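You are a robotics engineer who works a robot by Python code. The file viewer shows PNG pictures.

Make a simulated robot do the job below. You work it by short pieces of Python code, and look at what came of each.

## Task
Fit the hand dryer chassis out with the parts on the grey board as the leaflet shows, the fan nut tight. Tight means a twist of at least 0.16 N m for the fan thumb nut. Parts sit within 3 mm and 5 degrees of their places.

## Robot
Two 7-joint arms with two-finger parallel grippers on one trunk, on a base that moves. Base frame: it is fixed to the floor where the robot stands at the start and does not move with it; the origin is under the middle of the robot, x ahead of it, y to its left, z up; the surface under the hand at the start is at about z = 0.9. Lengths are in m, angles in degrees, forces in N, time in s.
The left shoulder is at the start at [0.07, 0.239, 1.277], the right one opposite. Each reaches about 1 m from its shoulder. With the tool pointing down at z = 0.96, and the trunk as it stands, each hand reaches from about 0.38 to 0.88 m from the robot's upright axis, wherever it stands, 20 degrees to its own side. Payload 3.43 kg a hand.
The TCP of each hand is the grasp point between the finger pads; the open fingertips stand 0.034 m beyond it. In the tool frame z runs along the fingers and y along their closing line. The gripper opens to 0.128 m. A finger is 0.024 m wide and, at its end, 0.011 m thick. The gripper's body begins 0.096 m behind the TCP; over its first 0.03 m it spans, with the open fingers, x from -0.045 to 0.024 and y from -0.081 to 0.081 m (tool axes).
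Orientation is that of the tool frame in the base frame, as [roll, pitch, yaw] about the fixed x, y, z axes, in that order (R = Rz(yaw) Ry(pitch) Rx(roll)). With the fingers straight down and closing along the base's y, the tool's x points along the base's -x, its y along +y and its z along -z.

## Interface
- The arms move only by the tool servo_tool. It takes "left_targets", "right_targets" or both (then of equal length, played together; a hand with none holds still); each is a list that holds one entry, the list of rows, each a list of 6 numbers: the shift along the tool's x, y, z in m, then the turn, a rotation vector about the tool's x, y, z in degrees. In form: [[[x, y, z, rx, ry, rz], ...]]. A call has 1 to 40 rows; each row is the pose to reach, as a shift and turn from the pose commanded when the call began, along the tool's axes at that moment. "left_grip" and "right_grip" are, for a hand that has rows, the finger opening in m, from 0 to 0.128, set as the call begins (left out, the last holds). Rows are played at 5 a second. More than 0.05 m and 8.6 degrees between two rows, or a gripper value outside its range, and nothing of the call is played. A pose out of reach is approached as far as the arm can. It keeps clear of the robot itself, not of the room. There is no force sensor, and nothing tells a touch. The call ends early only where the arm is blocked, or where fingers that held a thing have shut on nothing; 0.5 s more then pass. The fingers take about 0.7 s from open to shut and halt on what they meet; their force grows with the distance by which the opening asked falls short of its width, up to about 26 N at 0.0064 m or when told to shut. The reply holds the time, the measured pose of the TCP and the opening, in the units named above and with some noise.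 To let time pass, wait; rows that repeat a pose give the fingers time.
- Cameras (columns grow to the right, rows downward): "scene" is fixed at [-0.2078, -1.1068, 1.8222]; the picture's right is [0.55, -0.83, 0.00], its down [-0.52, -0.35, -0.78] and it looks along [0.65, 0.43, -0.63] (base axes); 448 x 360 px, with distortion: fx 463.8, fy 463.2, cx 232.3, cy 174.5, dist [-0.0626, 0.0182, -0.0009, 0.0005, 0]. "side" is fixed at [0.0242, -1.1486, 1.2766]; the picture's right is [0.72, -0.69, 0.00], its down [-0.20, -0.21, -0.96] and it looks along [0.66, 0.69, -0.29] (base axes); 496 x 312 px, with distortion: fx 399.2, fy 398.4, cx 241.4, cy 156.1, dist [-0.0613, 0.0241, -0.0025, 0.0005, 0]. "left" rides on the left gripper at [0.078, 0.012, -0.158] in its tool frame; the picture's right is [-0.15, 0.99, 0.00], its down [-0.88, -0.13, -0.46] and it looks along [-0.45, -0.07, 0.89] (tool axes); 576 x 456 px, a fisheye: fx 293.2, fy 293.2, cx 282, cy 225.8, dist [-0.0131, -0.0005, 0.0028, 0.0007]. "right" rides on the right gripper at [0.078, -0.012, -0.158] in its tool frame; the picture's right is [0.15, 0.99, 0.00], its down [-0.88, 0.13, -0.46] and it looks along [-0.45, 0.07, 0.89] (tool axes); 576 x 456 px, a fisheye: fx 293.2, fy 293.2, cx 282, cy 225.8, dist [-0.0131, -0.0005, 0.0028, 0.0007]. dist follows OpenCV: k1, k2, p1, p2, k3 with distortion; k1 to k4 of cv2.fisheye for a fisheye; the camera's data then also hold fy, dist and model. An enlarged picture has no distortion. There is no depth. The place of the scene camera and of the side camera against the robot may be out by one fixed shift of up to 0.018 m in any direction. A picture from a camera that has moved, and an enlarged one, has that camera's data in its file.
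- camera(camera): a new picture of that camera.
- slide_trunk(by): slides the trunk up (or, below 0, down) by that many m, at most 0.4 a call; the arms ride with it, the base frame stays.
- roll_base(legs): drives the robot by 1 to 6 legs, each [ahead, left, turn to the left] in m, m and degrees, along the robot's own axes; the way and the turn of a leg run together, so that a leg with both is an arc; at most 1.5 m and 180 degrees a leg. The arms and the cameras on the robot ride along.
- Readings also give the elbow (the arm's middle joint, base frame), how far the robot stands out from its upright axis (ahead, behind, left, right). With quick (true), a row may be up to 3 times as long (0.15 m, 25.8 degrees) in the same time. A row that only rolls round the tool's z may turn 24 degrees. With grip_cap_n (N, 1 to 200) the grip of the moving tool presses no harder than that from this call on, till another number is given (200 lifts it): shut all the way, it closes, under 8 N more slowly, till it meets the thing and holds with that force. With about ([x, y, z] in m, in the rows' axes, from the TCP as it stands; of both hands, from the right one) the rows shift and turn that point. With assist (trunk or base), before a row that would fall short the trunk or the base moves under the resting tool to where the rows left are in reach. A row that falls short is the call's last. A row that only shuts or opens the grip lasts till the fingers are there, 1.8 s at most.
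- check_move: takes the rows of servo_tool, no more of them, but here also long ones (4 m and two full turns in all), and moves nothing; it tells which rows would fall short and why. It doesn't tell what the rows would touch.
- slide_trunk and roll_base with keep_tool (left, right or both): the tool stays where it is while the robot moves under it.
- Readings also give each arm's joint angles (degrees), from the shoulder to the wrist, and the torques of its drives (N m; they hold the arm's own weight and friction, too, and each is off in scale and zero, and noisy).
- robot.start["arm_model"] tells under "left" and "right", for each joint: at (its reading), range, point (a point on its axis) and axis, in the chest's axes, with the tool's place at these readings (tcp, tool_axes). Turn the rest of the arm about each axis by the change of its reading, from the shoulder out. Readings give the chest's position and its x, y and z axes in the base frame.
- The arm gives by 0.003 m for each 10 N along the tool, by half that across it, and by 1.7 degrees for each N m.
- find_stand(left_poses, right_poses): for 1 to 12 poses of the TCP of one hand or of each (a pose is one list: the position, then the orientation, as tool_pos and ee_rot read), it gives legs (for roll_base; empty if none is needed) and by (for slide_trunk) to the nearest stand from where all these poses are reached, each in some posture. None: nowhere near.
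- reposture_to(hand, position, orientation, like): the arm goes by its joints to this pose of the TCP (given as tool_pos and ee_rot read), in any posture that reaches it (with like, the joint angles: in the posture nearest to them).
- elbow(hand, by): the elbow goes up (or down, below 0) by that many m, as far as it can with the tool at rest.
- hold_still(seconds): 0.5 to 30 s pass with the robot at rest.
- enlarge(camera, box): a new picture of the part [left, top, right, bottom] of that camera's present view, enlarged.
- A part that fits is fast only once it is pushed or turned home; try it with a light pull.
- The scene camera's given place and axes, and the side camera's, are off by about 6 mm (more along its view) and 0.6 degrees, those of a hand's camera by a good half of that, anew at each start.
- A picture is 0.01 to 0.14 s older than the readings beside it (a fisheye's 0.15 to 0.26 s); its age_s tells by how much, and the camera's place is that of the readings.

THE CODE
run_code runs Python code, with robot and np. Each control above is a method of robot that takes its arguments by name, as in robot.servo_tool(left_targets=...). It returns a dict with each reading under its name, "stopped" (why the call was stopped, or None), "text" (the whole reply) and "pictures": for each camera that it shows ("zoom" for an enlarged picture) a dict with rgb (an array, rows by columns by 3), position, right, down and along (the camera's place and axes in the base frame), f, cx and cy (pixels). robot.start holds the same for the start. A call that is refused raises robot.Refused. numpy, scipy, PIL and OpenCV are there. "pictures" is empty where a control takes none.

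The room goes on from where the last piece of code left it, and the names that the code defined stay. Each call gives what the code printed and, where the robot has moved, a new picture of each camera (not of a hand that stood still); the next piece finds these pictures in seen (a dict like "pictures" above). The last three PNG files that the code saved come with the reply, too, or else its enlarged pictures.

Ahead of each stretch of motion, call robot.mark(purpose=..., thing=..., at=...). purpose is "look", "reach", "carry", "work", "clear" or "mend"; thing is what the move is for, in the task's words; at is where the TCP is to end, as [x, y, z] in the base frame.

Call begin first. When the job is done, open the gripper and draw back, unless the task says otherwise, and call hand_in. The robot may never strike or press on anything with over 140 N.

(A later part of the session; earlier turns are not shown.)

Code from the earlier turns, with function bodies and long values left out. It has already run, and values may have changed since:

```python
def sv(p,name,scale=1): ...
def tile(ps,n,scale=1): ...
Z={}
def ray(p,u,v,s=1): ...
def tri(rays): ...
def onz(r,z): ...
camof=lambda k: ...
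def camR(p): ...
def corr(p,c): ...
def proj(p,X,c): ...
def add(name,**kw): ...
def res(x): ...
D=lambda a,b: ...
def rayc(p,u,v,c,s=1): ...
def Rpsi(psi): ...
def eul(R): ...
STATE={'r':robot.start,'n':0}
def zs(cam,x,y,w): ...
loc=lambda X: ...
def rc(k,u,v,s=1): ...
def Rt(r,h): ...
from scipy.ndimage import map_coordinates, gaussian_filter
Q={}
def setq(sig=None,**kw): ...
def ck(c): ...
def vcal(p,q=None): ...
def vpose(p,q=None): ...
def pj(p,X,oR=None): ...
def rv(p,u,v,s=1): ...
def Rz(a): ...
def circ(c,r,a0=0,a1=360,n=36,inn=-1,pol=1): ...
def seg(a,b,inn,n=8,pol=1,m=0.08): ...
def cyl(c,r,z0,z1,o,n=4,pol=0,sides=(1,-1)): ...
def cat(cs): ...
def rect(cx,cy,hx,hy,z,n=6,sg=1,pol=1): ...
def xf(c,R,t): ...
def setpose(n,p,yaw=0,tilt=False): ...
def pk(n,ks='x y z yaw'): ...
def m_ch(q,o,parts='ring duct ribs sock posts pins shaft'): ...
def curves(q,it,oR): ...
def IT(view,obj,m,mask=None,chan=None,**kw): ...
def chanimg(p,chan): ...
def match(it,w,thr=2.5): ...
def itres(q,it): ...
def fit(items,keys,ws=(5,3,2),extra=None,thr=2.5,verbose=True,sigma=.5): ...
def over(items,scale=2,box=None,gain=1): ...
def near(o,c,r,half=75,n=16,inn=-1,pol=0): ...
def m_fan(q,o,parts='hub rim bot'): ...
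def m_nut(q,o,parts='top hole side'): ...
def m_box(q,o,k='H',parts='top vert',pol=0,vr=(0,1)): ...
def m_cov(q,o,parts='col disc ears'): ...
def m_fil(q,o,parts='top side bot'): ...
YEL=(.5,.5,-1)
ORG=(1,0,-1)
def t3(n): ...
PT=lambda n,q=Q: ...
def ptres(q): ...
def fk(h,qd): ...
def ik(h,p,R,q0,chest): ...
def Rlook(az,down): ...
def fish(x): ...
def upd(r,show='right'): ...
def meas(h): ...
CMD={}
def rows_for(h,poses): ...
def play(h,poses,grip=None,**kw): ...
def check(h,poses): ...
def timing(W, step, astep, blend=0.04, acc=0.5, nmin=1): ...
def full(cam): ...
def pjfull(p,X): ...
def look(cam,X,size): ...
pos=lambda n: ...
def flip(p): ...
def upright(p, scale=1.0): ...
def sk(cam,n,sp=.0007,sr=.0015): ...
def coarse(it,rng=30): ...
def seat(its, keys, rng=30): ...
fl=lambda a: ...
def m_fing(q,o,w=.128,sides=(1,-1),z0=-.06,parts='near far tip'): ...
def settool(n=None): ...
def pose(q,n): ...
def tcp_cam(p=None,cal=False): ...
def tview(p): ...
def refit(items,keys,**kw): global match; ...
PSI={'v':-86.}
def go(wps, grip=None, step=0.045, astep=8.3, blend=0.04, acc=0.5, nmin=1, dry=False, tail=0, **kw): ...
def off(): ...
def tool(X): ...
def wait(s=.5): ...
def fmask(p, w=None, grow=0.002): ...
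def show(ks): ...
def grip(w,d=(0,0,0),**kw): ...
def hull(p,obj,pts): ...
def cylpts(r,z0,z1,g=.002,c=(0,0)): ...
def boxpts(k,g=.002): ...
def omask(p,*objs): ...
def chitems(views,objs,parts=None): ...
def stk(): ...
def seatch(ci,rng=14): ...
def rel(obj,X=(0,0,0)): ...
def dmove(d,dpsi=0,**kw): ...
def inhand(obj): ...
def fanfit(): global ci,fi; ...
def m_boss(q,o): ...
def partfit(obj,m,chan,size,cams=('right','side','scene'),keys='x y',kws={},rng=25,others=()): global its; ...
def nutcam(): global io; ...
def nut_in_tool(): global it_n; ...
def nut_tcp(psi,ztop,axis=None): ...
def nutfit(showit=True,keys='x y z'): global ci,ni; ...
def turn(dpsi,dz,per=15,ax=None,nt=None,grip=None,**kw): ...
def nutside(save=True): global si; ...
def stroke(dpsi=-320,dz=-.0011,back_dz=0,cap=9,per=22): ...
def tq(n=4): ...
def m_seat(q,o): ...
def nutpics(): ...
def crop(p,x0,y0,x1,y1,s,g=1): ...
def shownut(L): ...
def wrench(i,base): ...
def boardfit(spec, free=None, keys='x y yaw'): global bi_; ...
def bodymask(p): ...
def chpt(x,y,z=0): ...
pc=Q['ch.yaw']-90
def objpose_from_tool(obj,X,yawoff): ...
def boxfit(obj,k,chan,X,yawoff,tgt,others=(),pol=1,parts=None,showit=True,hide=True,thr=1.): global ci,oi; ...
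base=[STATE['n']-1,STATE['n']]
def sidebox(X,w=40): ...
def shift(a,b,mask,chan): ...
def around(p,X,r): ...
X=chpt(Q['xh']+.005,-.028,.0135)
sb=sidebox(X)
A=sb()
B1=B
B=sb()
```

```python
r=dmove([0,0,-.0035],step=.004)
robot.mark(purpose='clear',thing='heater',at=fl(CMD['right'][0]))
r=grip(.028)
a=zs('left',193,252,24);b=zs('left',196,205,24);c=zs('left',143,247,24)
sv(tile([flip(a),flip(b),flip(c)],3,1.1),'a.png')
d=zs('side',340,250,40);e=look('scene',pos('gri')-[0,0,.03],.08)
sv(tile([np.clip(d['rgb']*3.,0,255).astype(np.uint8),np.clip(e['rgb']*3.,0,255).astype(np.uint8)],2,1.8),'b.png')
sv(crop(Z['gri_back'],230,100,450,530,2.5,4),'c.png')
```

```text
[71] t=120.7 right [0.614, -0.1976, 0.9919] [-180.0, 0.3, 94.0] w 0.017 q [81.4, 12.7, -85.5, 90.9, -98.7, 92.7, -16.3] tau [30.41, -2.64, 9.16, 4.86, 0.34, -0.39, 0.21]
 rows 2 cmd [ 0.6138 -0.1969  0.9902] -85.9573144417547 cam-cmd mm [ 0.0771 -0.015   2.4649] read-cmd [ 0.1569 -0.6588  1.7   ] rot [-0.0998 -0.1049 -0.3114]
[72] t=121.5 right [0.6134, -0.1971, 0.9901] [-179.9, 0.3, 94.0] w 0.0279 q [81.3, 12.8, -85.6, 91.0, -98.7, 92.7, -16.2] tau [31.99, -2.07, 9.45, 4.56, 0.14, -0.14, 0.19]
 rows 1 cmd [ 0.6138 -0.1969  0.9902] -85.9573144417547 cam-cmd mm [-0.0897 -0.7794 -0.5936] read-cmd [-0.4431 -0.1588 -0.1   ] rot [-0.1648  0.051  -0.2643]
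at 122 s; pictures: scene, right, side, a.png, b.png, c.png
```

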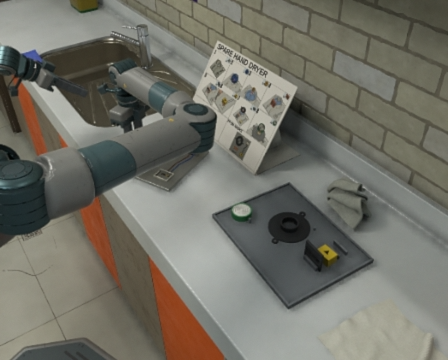

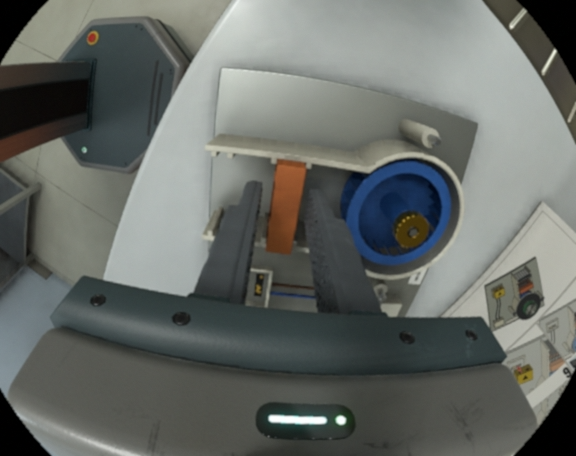

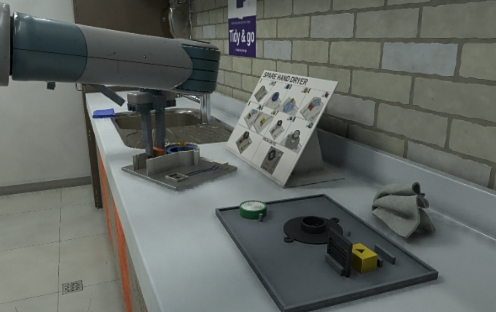

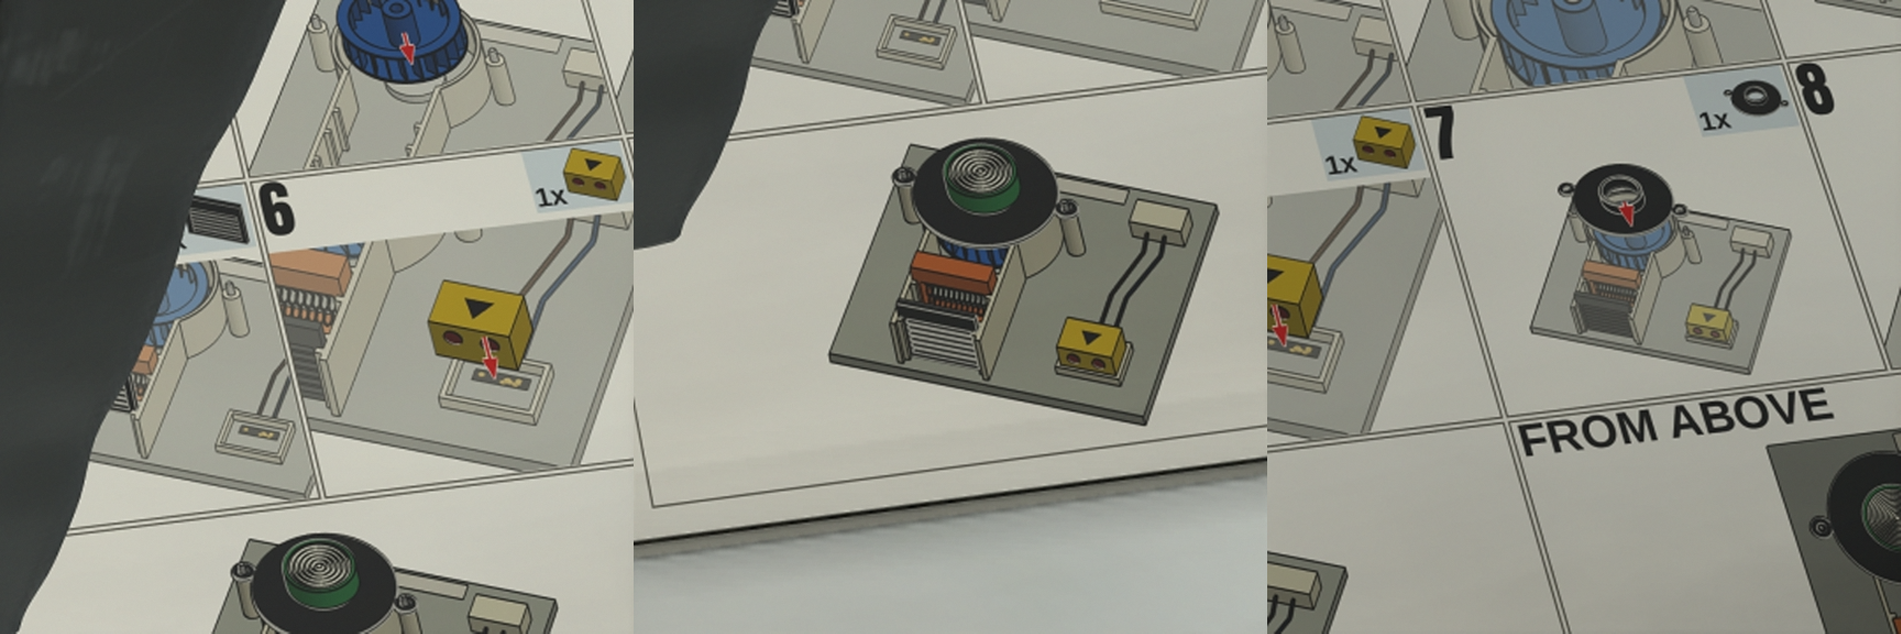

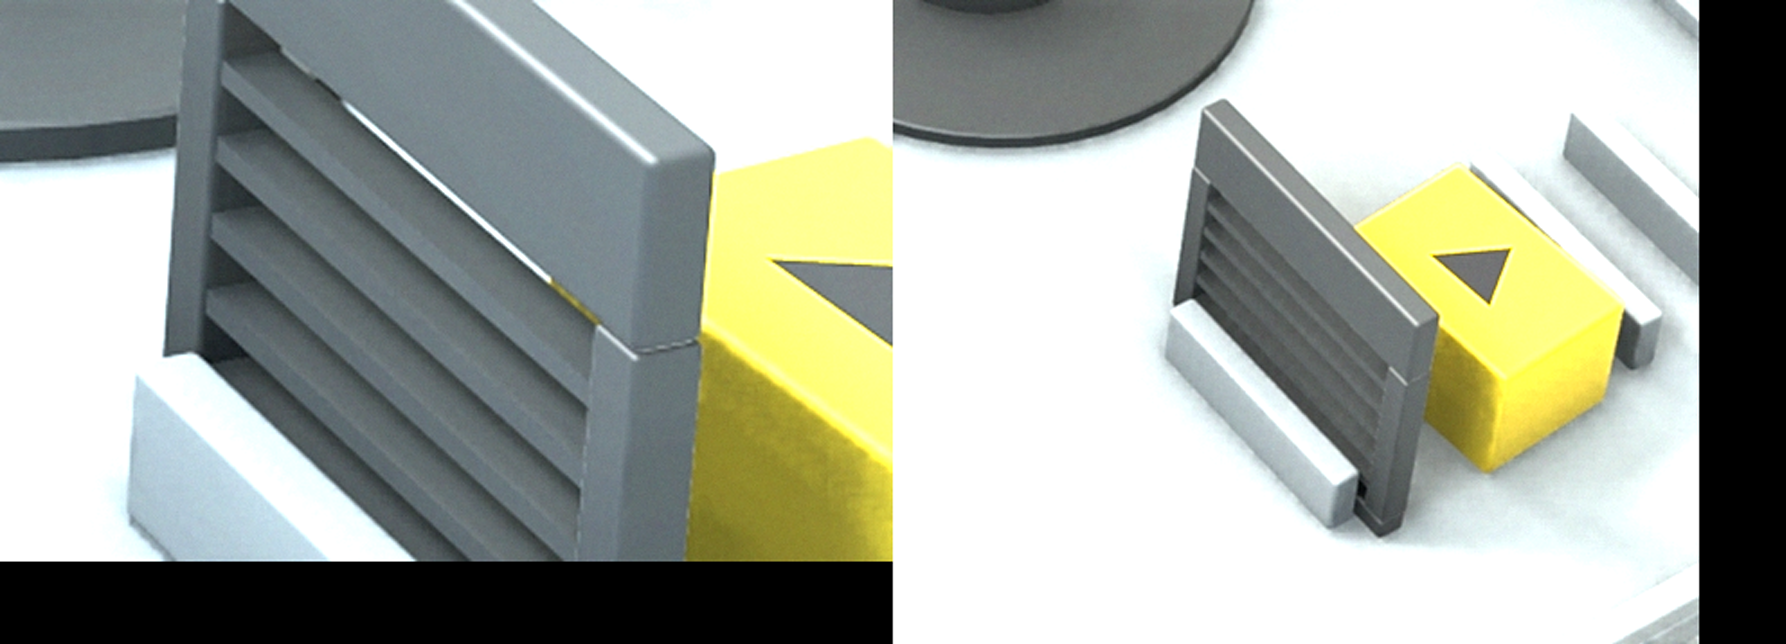

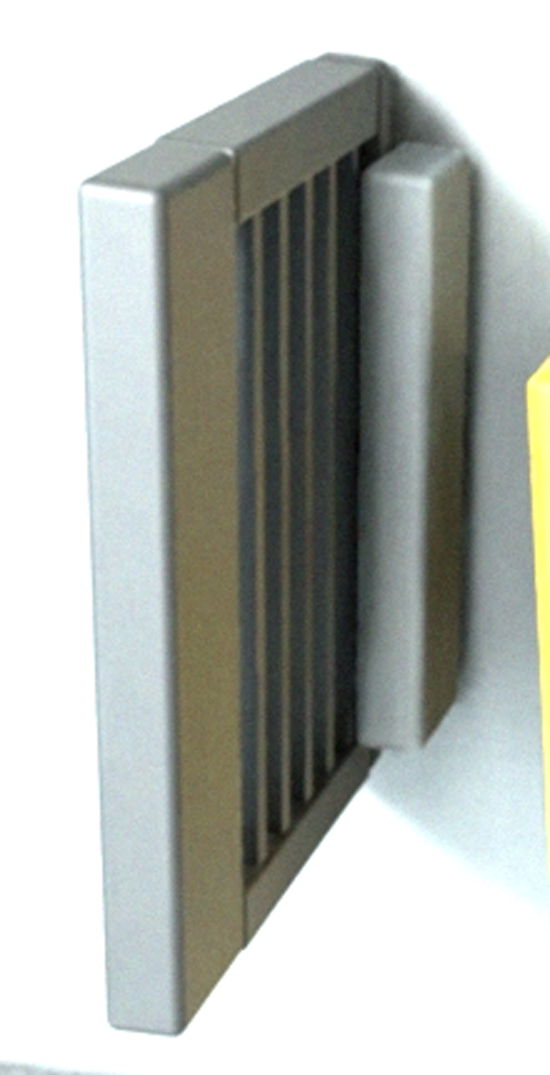

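```python
g=pos('gri');p=CMD['right'][0];ps=Q['gri.yaw']-90
robot.mark(purpose='reach',thing='outlet grille',at=fl(g+[0,0,.019]))
t=g+[.0016,.0005,.020]
r=go([[p[0],p[1],1.045,PSI['v']],[t[0],t[1],1.05,ps],[*t,ps]],acc=.25,blend=.025);wait()
boardfit([('right','gri',m_box,None,.11,.015,dict(k='G',pol=0,parts='top vert')),('right','sen',m_box,YEL,.08,.005,dict(k='S',pol=1,parts='top')),('right','cov',m_cov,None,.13,.01,{}),
          ('side','gri',m_box,None,.13,.02,dict(k='G',pol=0,parts='top vert'))])
```

```text
[73] t=126.8 right [0.5473, -0.8424, 0.9888] [180.0, 0.0, 64.8] w 0.0279 q [72.2, 77.2, -76.7, 87.5, -93.8, 85.6, -54.8] tau [17.53, 4.93, 9.27, 4.13, 0.04, -0.22, 0.29]
 rows 20 cmd [ 0.5468 -0.8438  0.9877] -115.09431120227836 cam-cmd mm [-0.9626  1.1324  0.8366] read-cmd [0.4879 1.4297 1.121 ] rot [-0.0104  0.005  -0.2957]
[74] t=127.3 right [0.5473, -0.8423, 0.9887] [180.0, 0.0, 64.8] w 0.0279 q [72.2, 77.2, -76.7, 87.5, -93.8, 85.6, -54.8] tau [17.94, 5.2, 9.28, 3.78, 0.13, -0.15, 0.26]
 cam-cmd mm [-0.9812  1.1743  0.8194] read-cmd [0.4879 1.5297 1.021 ] rot [ 0.003   0.0059 -0.3082]
51:0.61 15:1.53 114:1.00 19:0.70
right@74_0=0.0000(0.0001)  right@74_1=-0.0002(0.0001)  right@74_2=0.0003(0.0001)  right@74_3=0.0012(0.0007)  right@74_4=-0.0005(0.0006)  right@74_5=-0.0043(0.0002)
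off [-0.9906  1.3759  0.3802] tcp-obj [ 0.6094  1.8759 20.3802] in tool [-1.9745  0.3012 20.3778] psi -115.19374282417633 obj yaw -25.09431120227837
at 127 s; pictures: scene, right, side, a.png
```

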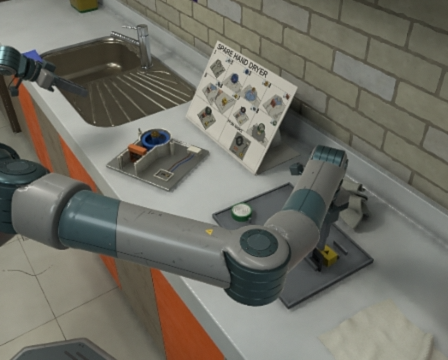

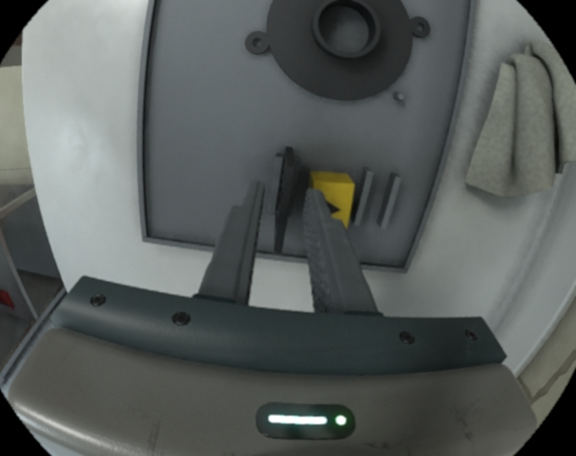

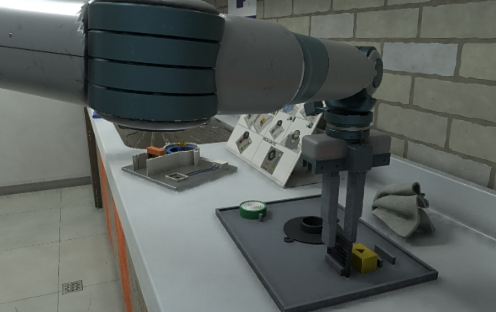

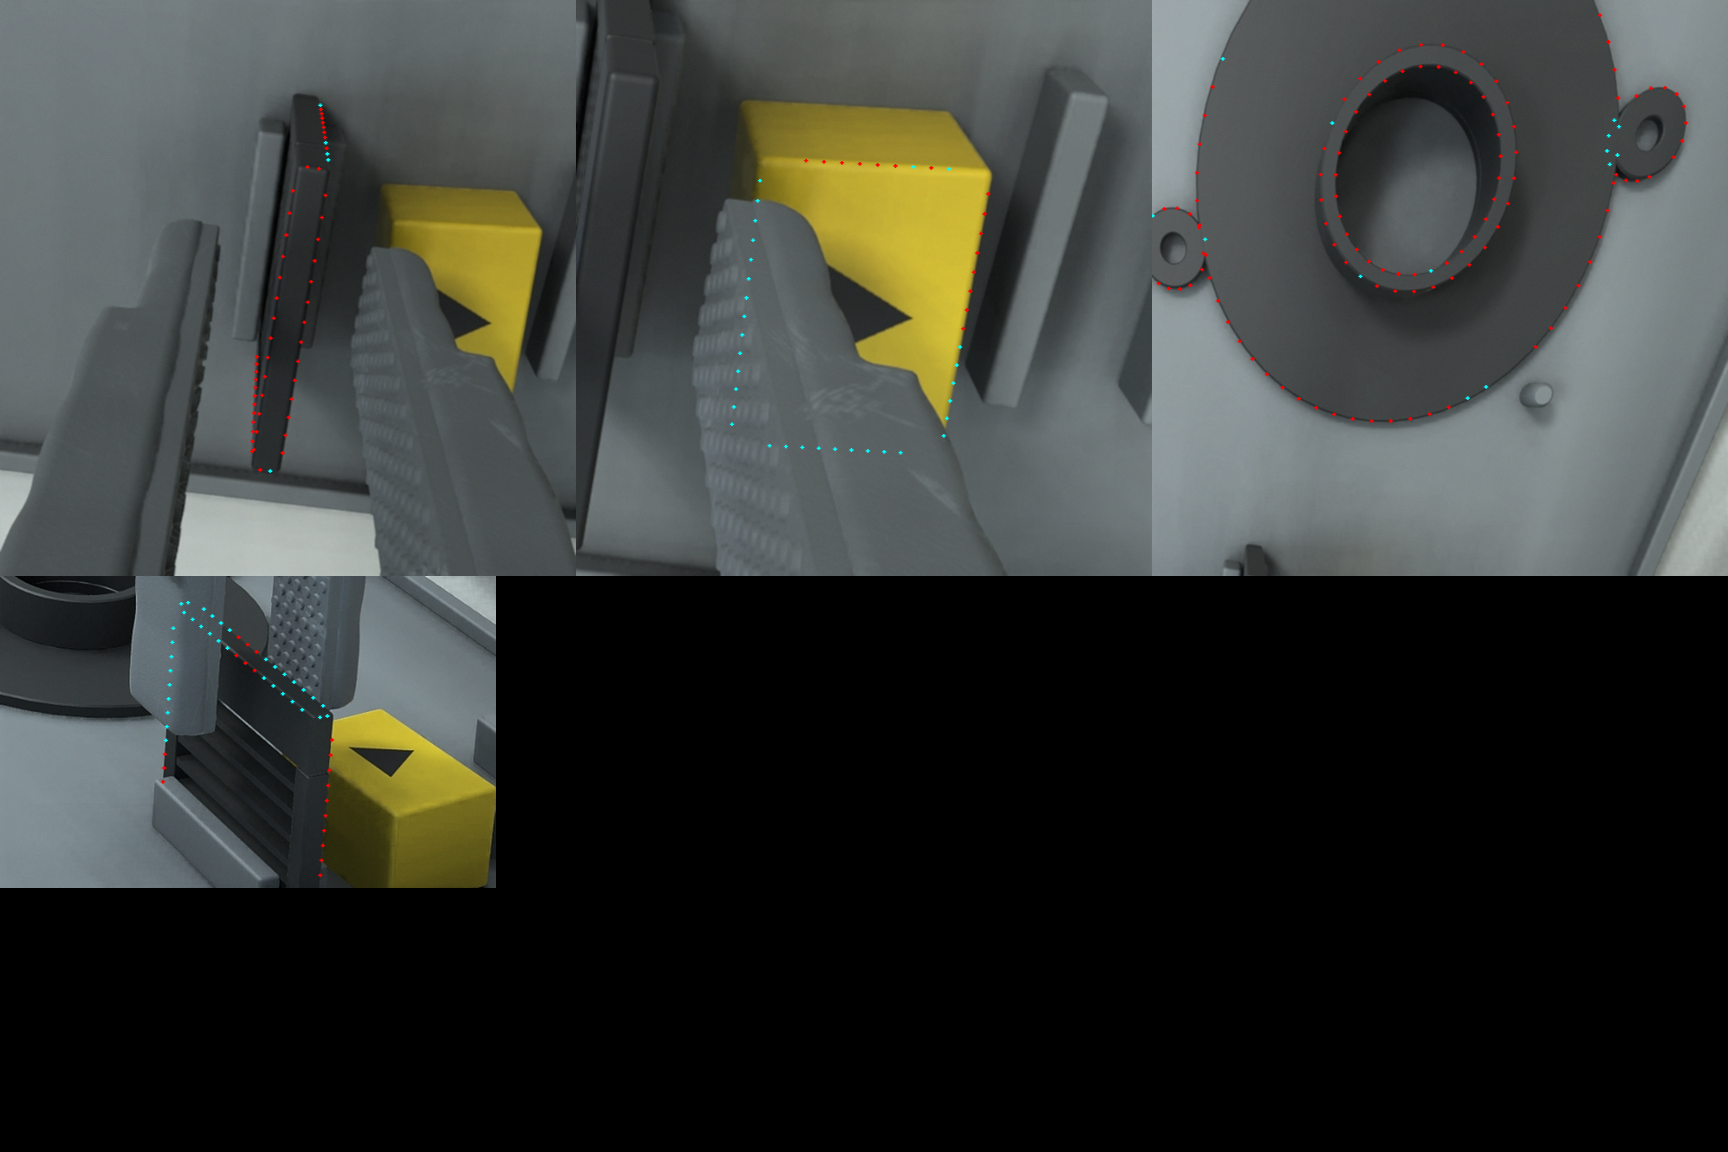

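```python
r=grip(0.);assert .002<r['right_grip_width']<.008
t=chpt(Q['xg'],0)+[.0015,.0012,0];p=CMD['right'][0]
robot.mark(purpose='carry',thing='outlet grille',at=fl([t[0],t[1],t[2]+.014+.020]))
r=go([[p[0],p[1],1.07,PSI['v']],[t[0],t[1],1.08,pc],[t[0],t[1],1.0445,pc]],acc=.25,blend=.035);wait()
setpose('hea',chpt(Q['xh'],0,.0138),Q['ch.yaw'],tilt=True)
GT=np.array([-.002,0,.0204])
boxfit('gri','G',None,GT,90,[Q['xg'],0,0],others=['hea'],pol=-1)
```

```text
[75] t=128.1 right [0.5467, -0.8423, 0.9886] [-179.9, 0.0, 64.8] w 0.0049 q [72.3, 77.2, -76.7, 87.4, -93.7, 85.8, -54.8] tau [18.54, 4.72, 9.45, 4.15, 0.1, -0.14, 0.25]
 rows 1 cmd [ 0.5468 -0.8438  0.9877] -115.09431120227836 cam-cmd mm [-0.8728  1.5209  0.5867] read-cmd [-0.1121  1.5297  0.921 ] rot [ 0.0996 -0.0094 -0.2583]
[76] t=133.3 right [0.5707, -0.1988, 1.0437] [180.0, 0.0, 93.8] w 0.0049 q [84.8, 14.3, -83.2, 100.5, -94.2, 96.2, -8.2] tau [30.92, -1.86, 9.6, 4.55, 0.16, -0.1, 0.23]
 rows 20 cmd [ 0.5688 -0.1992  1.0445] -85.9573144417547 cam-cmd mm [ 1.5043 -0.0403  0.2098] read-cmd [ 1.9032  0.3885 -0.8   ] rot [-0.0205  0.0604 -0.2847]
[77] t=133.8 right [0.5706, -0.1988, 1.0437] [180.0, 0.0, 93.8] w 0.0049 q [84.8, 14.3, -83.2, 100.5, -94.2, 96.2, -8.2] tau [31.59, -2.22, 9.69, 4.29, 0.12, -0.18, 0.24]
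 cam-cmd mm [1.4626 0.0174 0.226 ] read-cmd [ 1.8032  0.3885 -0.8   ] rot [-0.0363  0.0777 -0.2802]
86:0.27 98:0.45 86:0.64 18:0.54 31:0.17 31:0.21
top [ 1.2639  2.0822 64.9309] bottom [1.5338 2.0977 6.9315] dyaw -0.2595431737517657 tilt 0.03407346994477932 -0.26491526172370944 
off [-0.3798  2.7821  0.2484] in hand [-1.8303 -0.1246 22.1246]
at 134 s; pictures: scene, right, side, a.png, b.png, c.png
```

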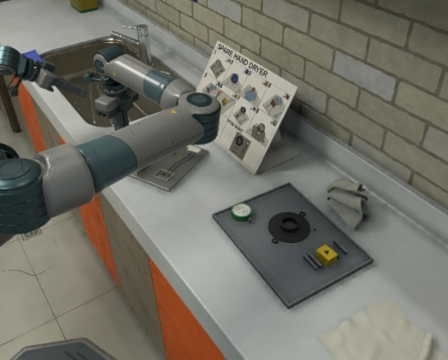

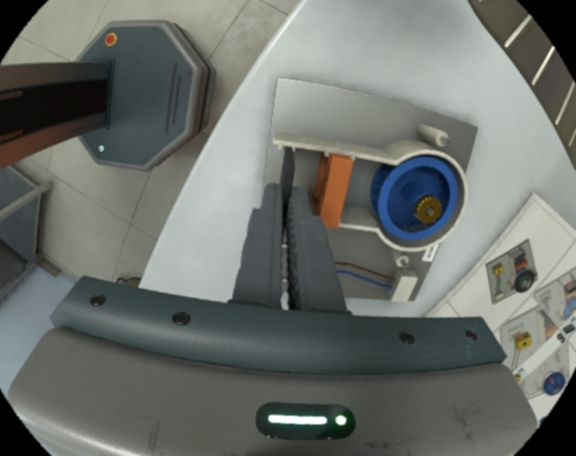

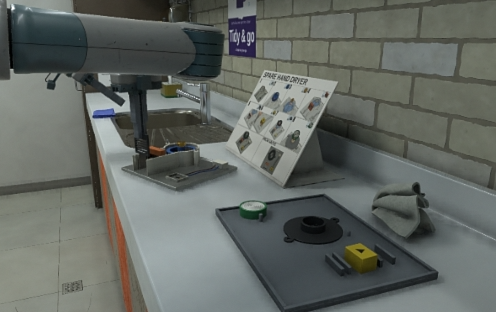

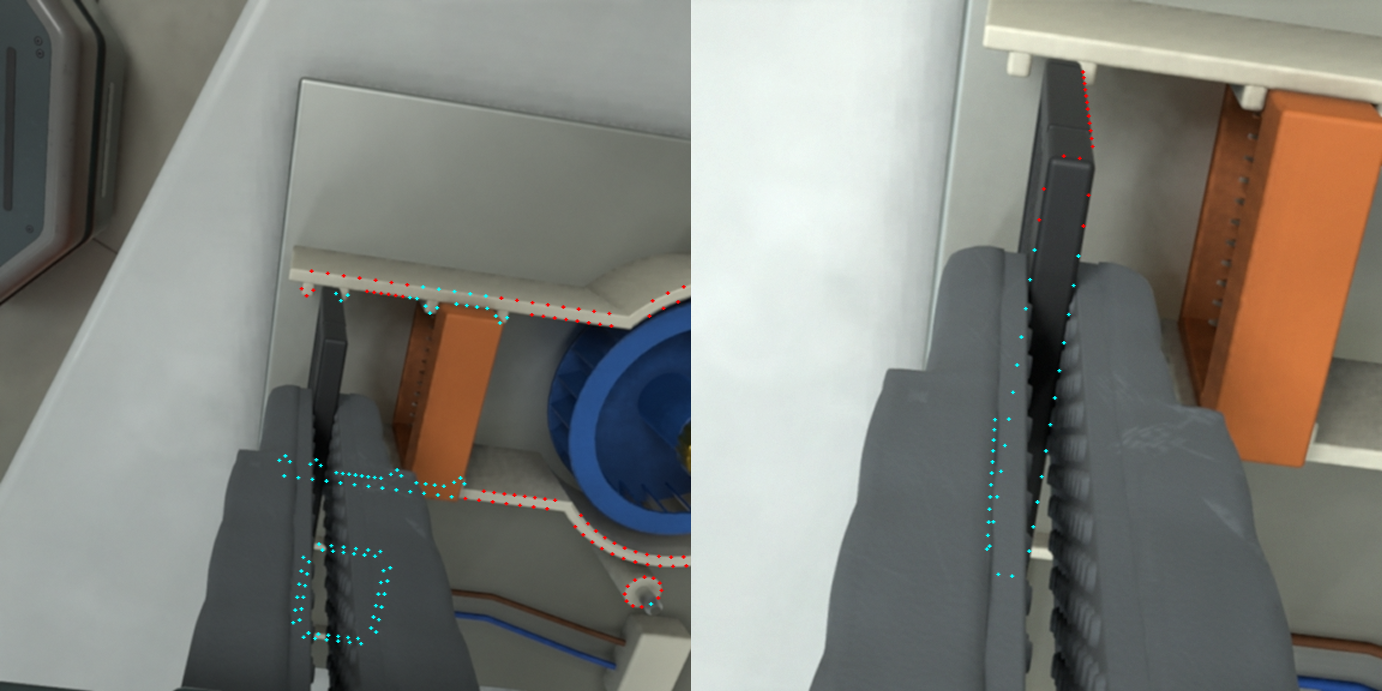

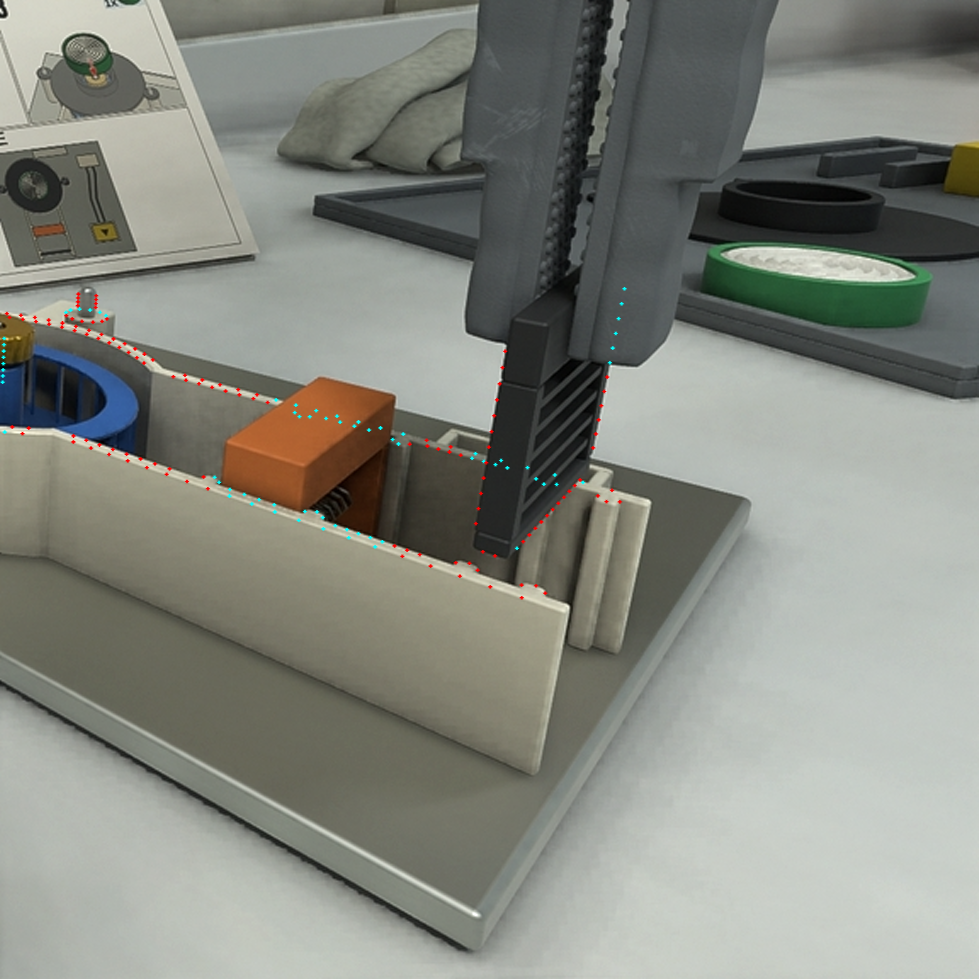

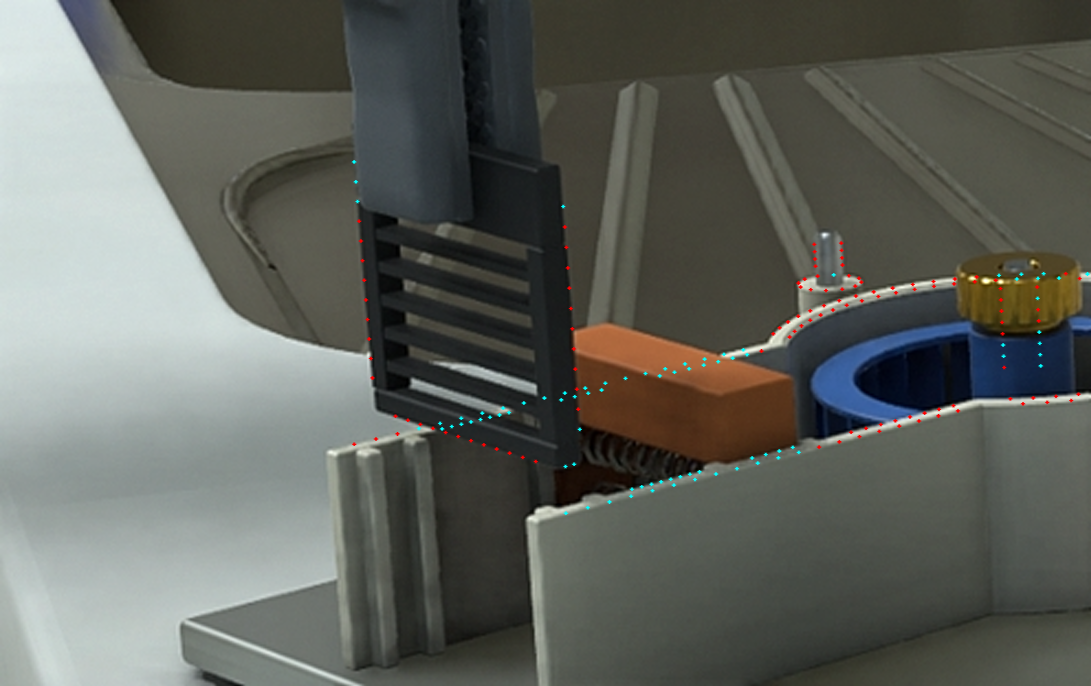

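```python
Q['Gh']=.0593;GT=np.array([-.0018,0,.0208])
r=dmove([-.0013,-.0018,-.004],dpsi=.2,step=.0015)
boxfit('gri','G',None,GT,90,[Q['xg'],0,0],others=['hea'],pol=-1,showit=False);sv(over(oi[0],1.5,gain=1.3),'a.png')
```

```text
[78] t=135.2 right [0.5677, -0.2015, 1.0407] [-179.8, 0.0, 94.3] w 0.0049 q [84.5, 14.7, -83.5, 101.1, -94.4, 96.0, -8.5] tau [30.81, -2.66, 9.45, 3.94, 0.09, -0.2, 0.2]
 rows 5 cmd [ 0.5675 -0.201   1.0405] -85.7573144417547 cam-cmd mm [-0.3624  0.2352  0.1028] read-cmd [ 0.2032 -0.5115  0.2   ] rot [-0.0066  0.0198 -0.0207]
87:0.24 93:0.39 81:0.74 18:0.48 28:0.25 29:0.28
top [-1.1897 -0.5065 62.5086] bottom [-0.8582 -0.7344  3.21  ] dyaw 0.21634287717976974 tilt -0.19706648628932052 -0.33498151737914755 
off [-1.3724  1.6851  1.1141] in hand [-1.7297 -0.1092 21.4094]
at 135 s; pictures: scene, right, side, a.png
```

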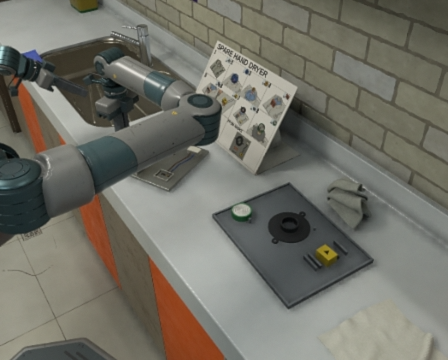

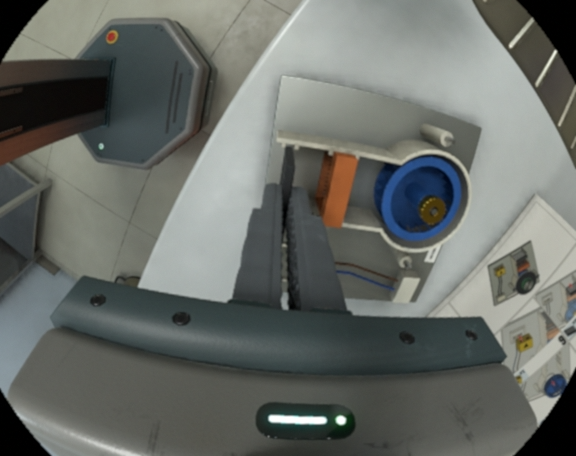

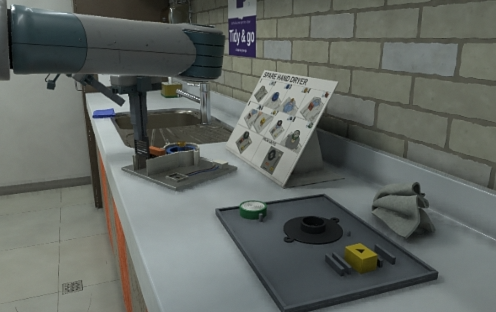

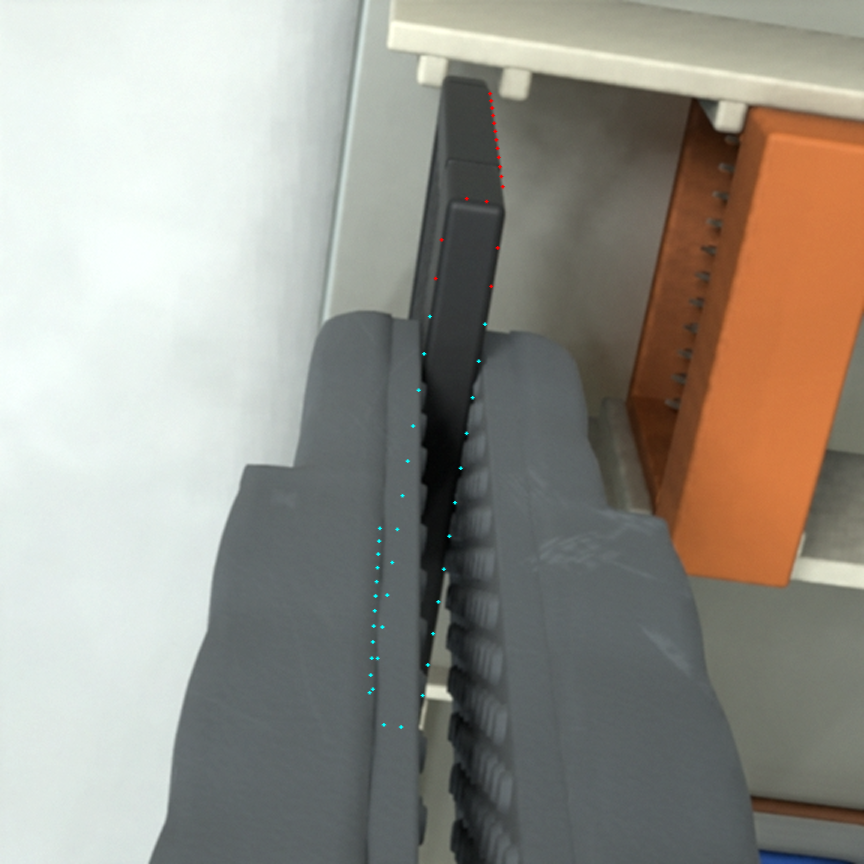

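```python
base=[STATE['n']-2,STATE['n']-1,STATE['n']];p=CMD['right'][0]
r=go([p+[.00035,.0003,-.0005],p+[.0004,.0003,-.006]],step=.0015,blend=.0003,acc=.4);F=wrench(STATE['n'],base);print('force',F)
boxfit('gri','G',None,GT,90,[Q['xg'],0,0],others=['hea'],pol=-1,showit=False);sv(over(oi[0],1.3,gain=1.3),'a.png')
if F[2]>-2.5 and rel('gri')[2]<.058:
    r=dmove([.0002,0,-(rel('gri')[2]-.0138+.008)],step=.009,acc=.4);print('force',wrench(STATE['n'],base))
    X=chpt(Q['xg'],-.028,.0135);sb=sidebox(X);A=sb()
    setpose('gri',chpt(Q['xg'],0,.0138),Q['ch.yaw'],tilt=True);it=IT(A,'gri',m_box,k='G',parts='top');sv(over(it,2,gain=1.8),'b.png')
```

```text
[79] t=136.7 right [0.568, -0.201, 1.0344] [179.9, 0.0, 94.1] w 0.0049 q [84.0, 14.8, -83.8, 101.1, -95.1, 95.6, -8.5] tau [30.49, -2.28, 9.25, 4.25, 0.39, -0.08, 0.17]
 rows 6 cmd [ 0.5679 -0.2007  1.0345] -85.7573144417547 cam-cmd mm [ 1.2232 -0.9523 -1.1829] read-cmd [ 0.1032 -0.3115 -0.1   ] rot [-0.0084 -0.0194  0.0373]
force [-0.964  -0.2499 -0.5837]
87:0.28 91:0.41 93:0.70 18:0.47 26:0.41 23:0.26
top [-0.3656 -0.5049 56.2816] bottom [-0.0529 -0.7765 -3.017 ] dyaw 0.16519523123579916 tilt -0.24043948197981072 -0.31994625040620867 
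off [-0.9302  1.4227  0.8028] in hand [-1.6754 -0.1412 21.3276]
[80] t=138.5 right [0.569, -0.2014, 0.9922] [179.8, 0.0, 94.2] w 0.0049 q [80.6, 14.9, -86.1, 100.3, -99.0, 92.9, -9.4] tau [20.77, -1.46, 4.1, 3.56, 0.09, 0.11, 0.13]
 rows 8 cmd [ 0.5681 -0.2007  0.984 ] -85.7573144417547 cam-cmd mm [ 0.1958 -2.1513  9.2659] read-cmd [ 0.9032 -0.7115  8.1816] rot [-0.0207 -0.1858 -0.1764]
force [ -0.0622  -0.6476 -16.2763]
at 138 s; pictures: scene, right, side, a.png, b.png
```

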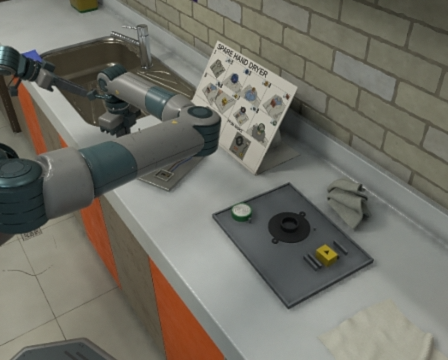

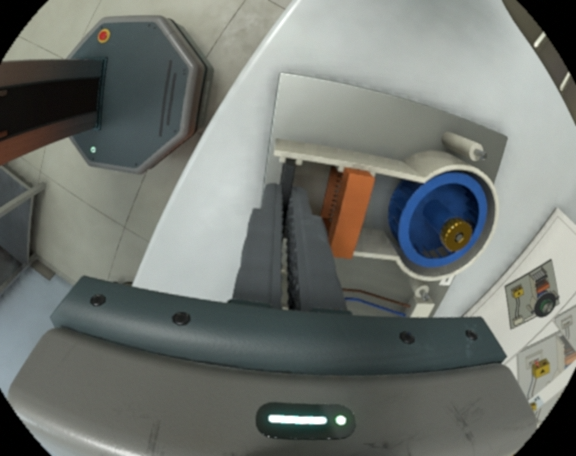

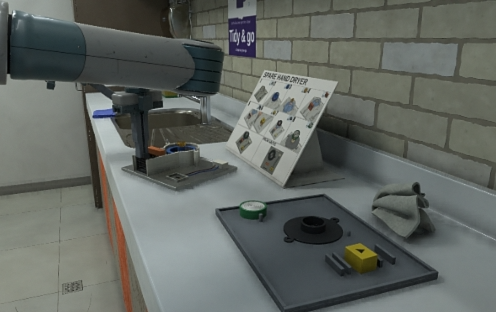

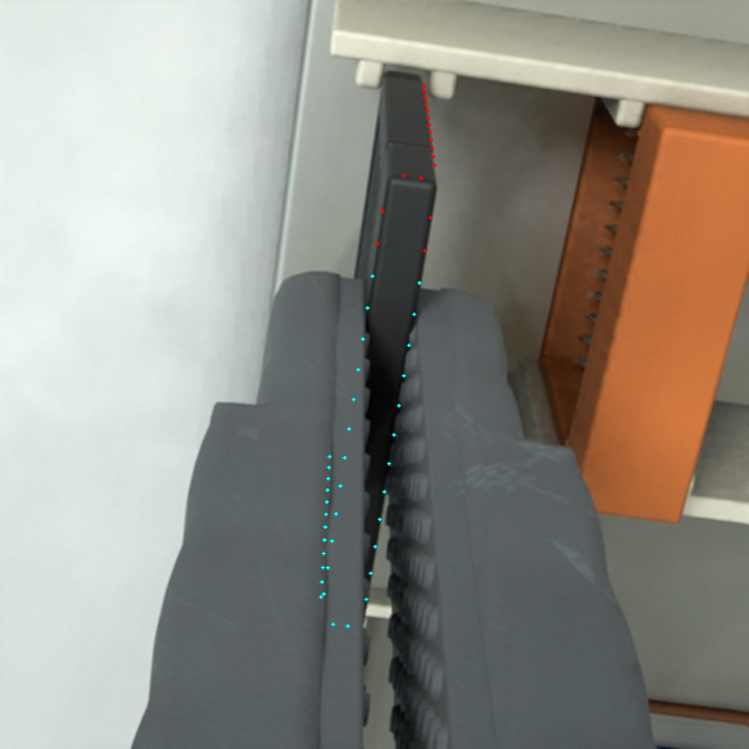

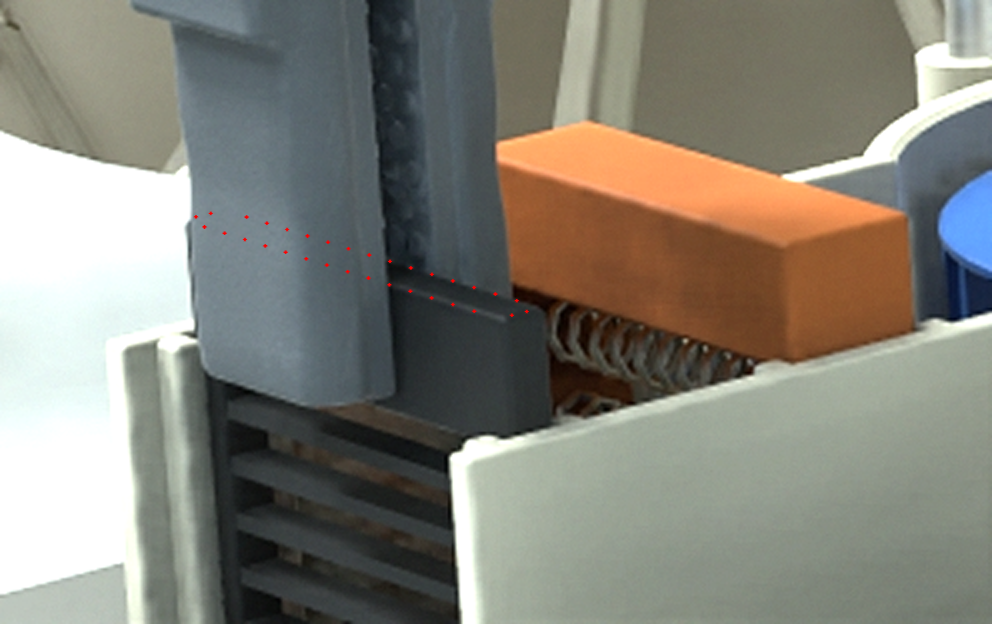

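```python
robot.mark(purpose='work',thing='outlet grille',at=fl(CMD['right'][0]+[0,0,.008]))
r=dmove([0,0,.0112],step=.005);B=sb();print('force',wrench(STATE['n'],base),'rise',shift(A,B,around(A,chpt(Q['xg'],-.02,.0125),9),None),shift(A,B,around(A,chpt(Q['xg']-.003,.0,-.015),25),None))
sv(tile([crop(A,0,0,496,312,1.5,1.8),crop(B,0,0,496,312,1.5,1.8)],2),'a.png')
```

```text
[81] t=139.7 right [0.5686, -0.2003, 0.9949] [-179.9, 0.1, 94.4] w 0.0049 q [80.9, 14.8, -86.0, 100.2, -98.5, 93.2, -9.3] tau [31.6, -2.72, 9.57, 5.02, 0.11, -0.1, 0.28]
 rows 4 cmd [ 0.5681 -0.2007  0.9952] -85.7573144417547 cam-cmd mm [ 0.9418 -1.3015 -0.5082] read-cmd [ 0.5032  0.3885 -0.3184] rot [-0.016   0.0371 -0.0566]
force [-0.1908 -0.1076  0.4597] rise (np.float64(2.25), np.float64(0.927)) (np.float64(2.01), np.float64(0.945))
at 140 s; pictures: scene, side, a.png
```

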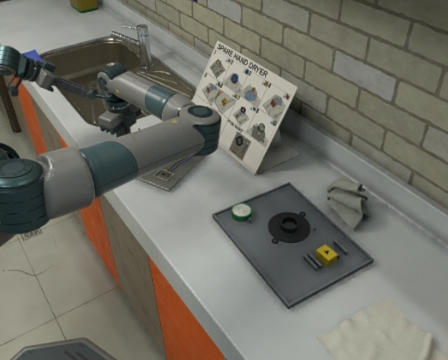

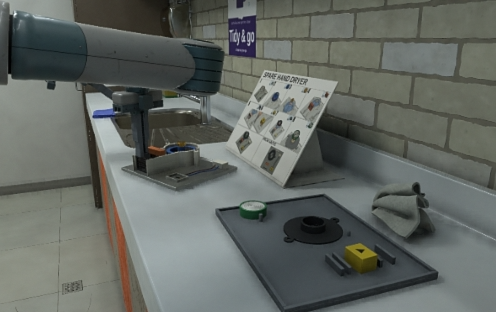

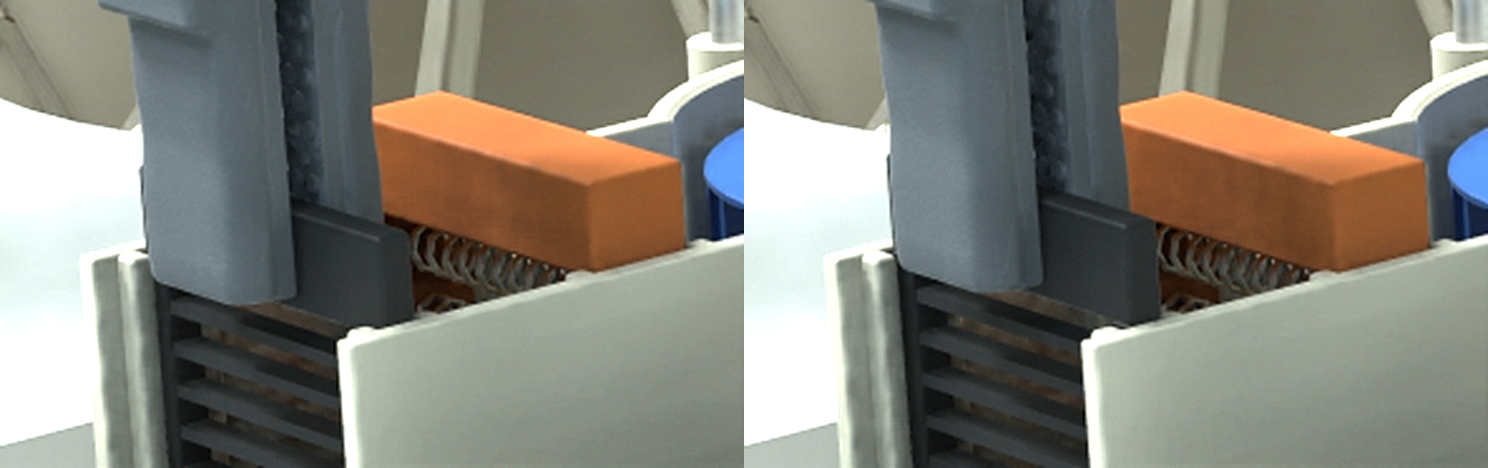

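```python
r=dmove([0,0,-.0038],step=.004)
robot.mark(purpose='clear',thing='outlet grille',at=fl(CMD['right'][0]+[0,0,.04]))
r=grip(.024)
s_=pos('sen');p=CMD['right'][0];ps=Q['sen.yaw']
t=s_+[.001,-.0003,.020]
wp=[[p[0],p[1],1.04,PSI['v']],[t[0],t[1],1.02,ps],[*t,ps]]
T=go(wp,acc=.25,blend=.025,dry=True);print(T[:5])
```

```text
[82] t=140.3 right [0.568, -0.2022, 0.9921] [180.0, 0.0, 94.4] w 0.0049 q [80.7, 14.9, -86.1, 100.4, -98.7, 93.0, -9.3] tau [29.1, -1.66, 8.6, 4.9, 0.04, -0.03, 0.18]
 rows 2 cmd [ 0.5681 -0.2007  0.9914] -85.7573144417547 cam-cmd mm [ 1.0725 -0.662   1.1651] read-cmd [-0.0968 -1.5115  0.6816] rot [-0.0098  0.0984  0.018 ]
[83] t=140.9 right [0.5681, -0.2006, 0.9898] [-179.9, 0.1, 94.3] w 0.0237 q [80.6, 14.9, -86.2, 100.4, -98.9, 92.9, -9.2] tau [31.45, -2.82, 9.43, 4.56, 0.17, -0.11, 0.19]
 rows 1 cmd [ 0.5681 -0.2007  0.9914] -85.7573144417547 cam-cmd mm [-0.6989 -0.9857 -1.9876] read-cmd [ 0.0032  0.0885 -1.6184] rot [-0.0244  0.0057  0.0725]
20
every row is in reach
[[  0.5681  -0.2007   1.0026 -85.7573]
 [  0.5681  -0.2018   1.0249 -85.6465]
 [  0.5685  -0.2289   1.0392 -82.9955]
 [  0.5692  -0.2736   1.0378 -78.6099]
 [  0.5698  -0.3183   1.0365 -74.2242]]
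at 141 s; pictures: scene, right, side
```

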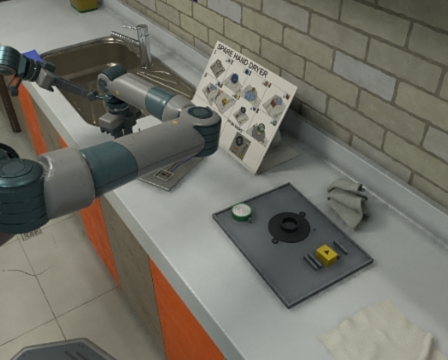

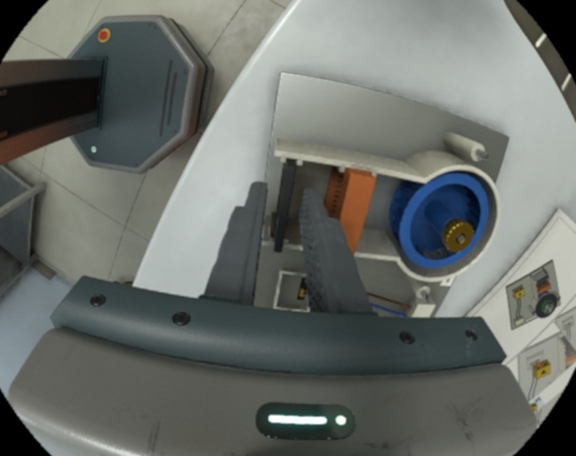

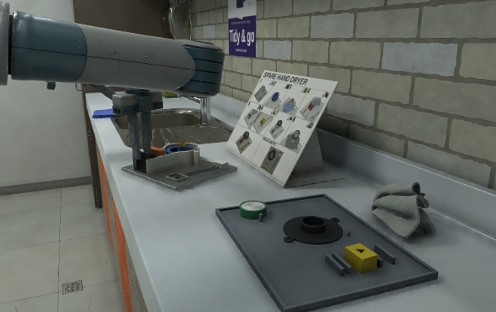

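```python
r=dmove([0,0,.036],step=.03)
robot.mark(purpose='reach',thing='sensor module',at=fl(t))
p=CMD['right'][0]
r=go([[t[0],t[1],1.02,ps],[*t,ps]],grip=.06,acc=.25,blend=.025);wait()
boardfit([('right','sen',m_box,YEL,.09,.008,dict(k='S',pol=1,parts='top bot')),('side','sen',m_box,YEL,.13,.01,dict(k='S',pol=1,parts='top vert bot')),('right','cov',m_cov,None,.13,.01,{})])
```

```text
[84] t=142.0 right [0.5661, -0.2009, 1.0264] [180.0, 0.0, 94.4] w 0.0237 q [83.4, 14.9, -84.2, 101.3, -95.7, 95.2, -8.4] tau [31.53, -1.63, 9.67, 4.69, 0.17, -0.07, 0.28]
 rows 3 cmd [ 0.5681 -0.2007  1.0274] -85.7573144417547 cam-cmd mm [-2.5393 -1.4558  1.2202] read-cmd [-1.9968 -0.2115 -1.0184] rot [-0.0337  0.0215 -0.0746]
[85] t=147.2 right [0.577, -0.8664, 0.957] [180.0, 0.1, 159.5] w 0.06 q [77.0, 72.7, -86.1, 76.5, -91.8, 80.6, -155.6] tau [20.64, 2.84, 9.05, 3.75, 0.06, -0.03, 0.28]
 rows 20 cmd [ 0.578  -0.867   0.9556] -20.43371082061977 cam-cmd mm [-1.8879 -1.5481  1.3621] read-cmd [-1.0265  0.5894  1.3923] rot [-0.0115  0.025  -0.1858]
[86] t=147.7 right [0.5771, -0.8664, 0.957] [179.9, -0.2, 159.5] w 0.06 q [77.0, 72.7, -86.1, 76.5, -91.7, 80.7, -155.6] tau [20.29, 3.01, 8.92, 3.53, 0.13, -0.12, 0.24]
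 cam-cmd mm [-1.6994 -1.4926  1.4507] read-cmd [-0.9265  0.5894  1.3923] rot [ 0.0188  0.027  -0.2067]
42:0.80 42:0.93 124:0.51
right@86_0=0.0009(0.0001)  right@86_1=0.0012(0.0001)  right@86_2=0.0006(0.0001)  right@86_3=0.0036(0.0006)  right@86_4=0.0046(0.0006)  right@86_5=-0.0044(0.0003)
off [-0.6091  0.0536  1.1487] tcp-obj [ 0.3909 -0.2464 21.1487] in tool [ 0.3587  0.0605 21.1506] psi -20.29653814973483 obj yaw -20.43371082061977
at 148 s; pictures: scene, right, side, a.png
```

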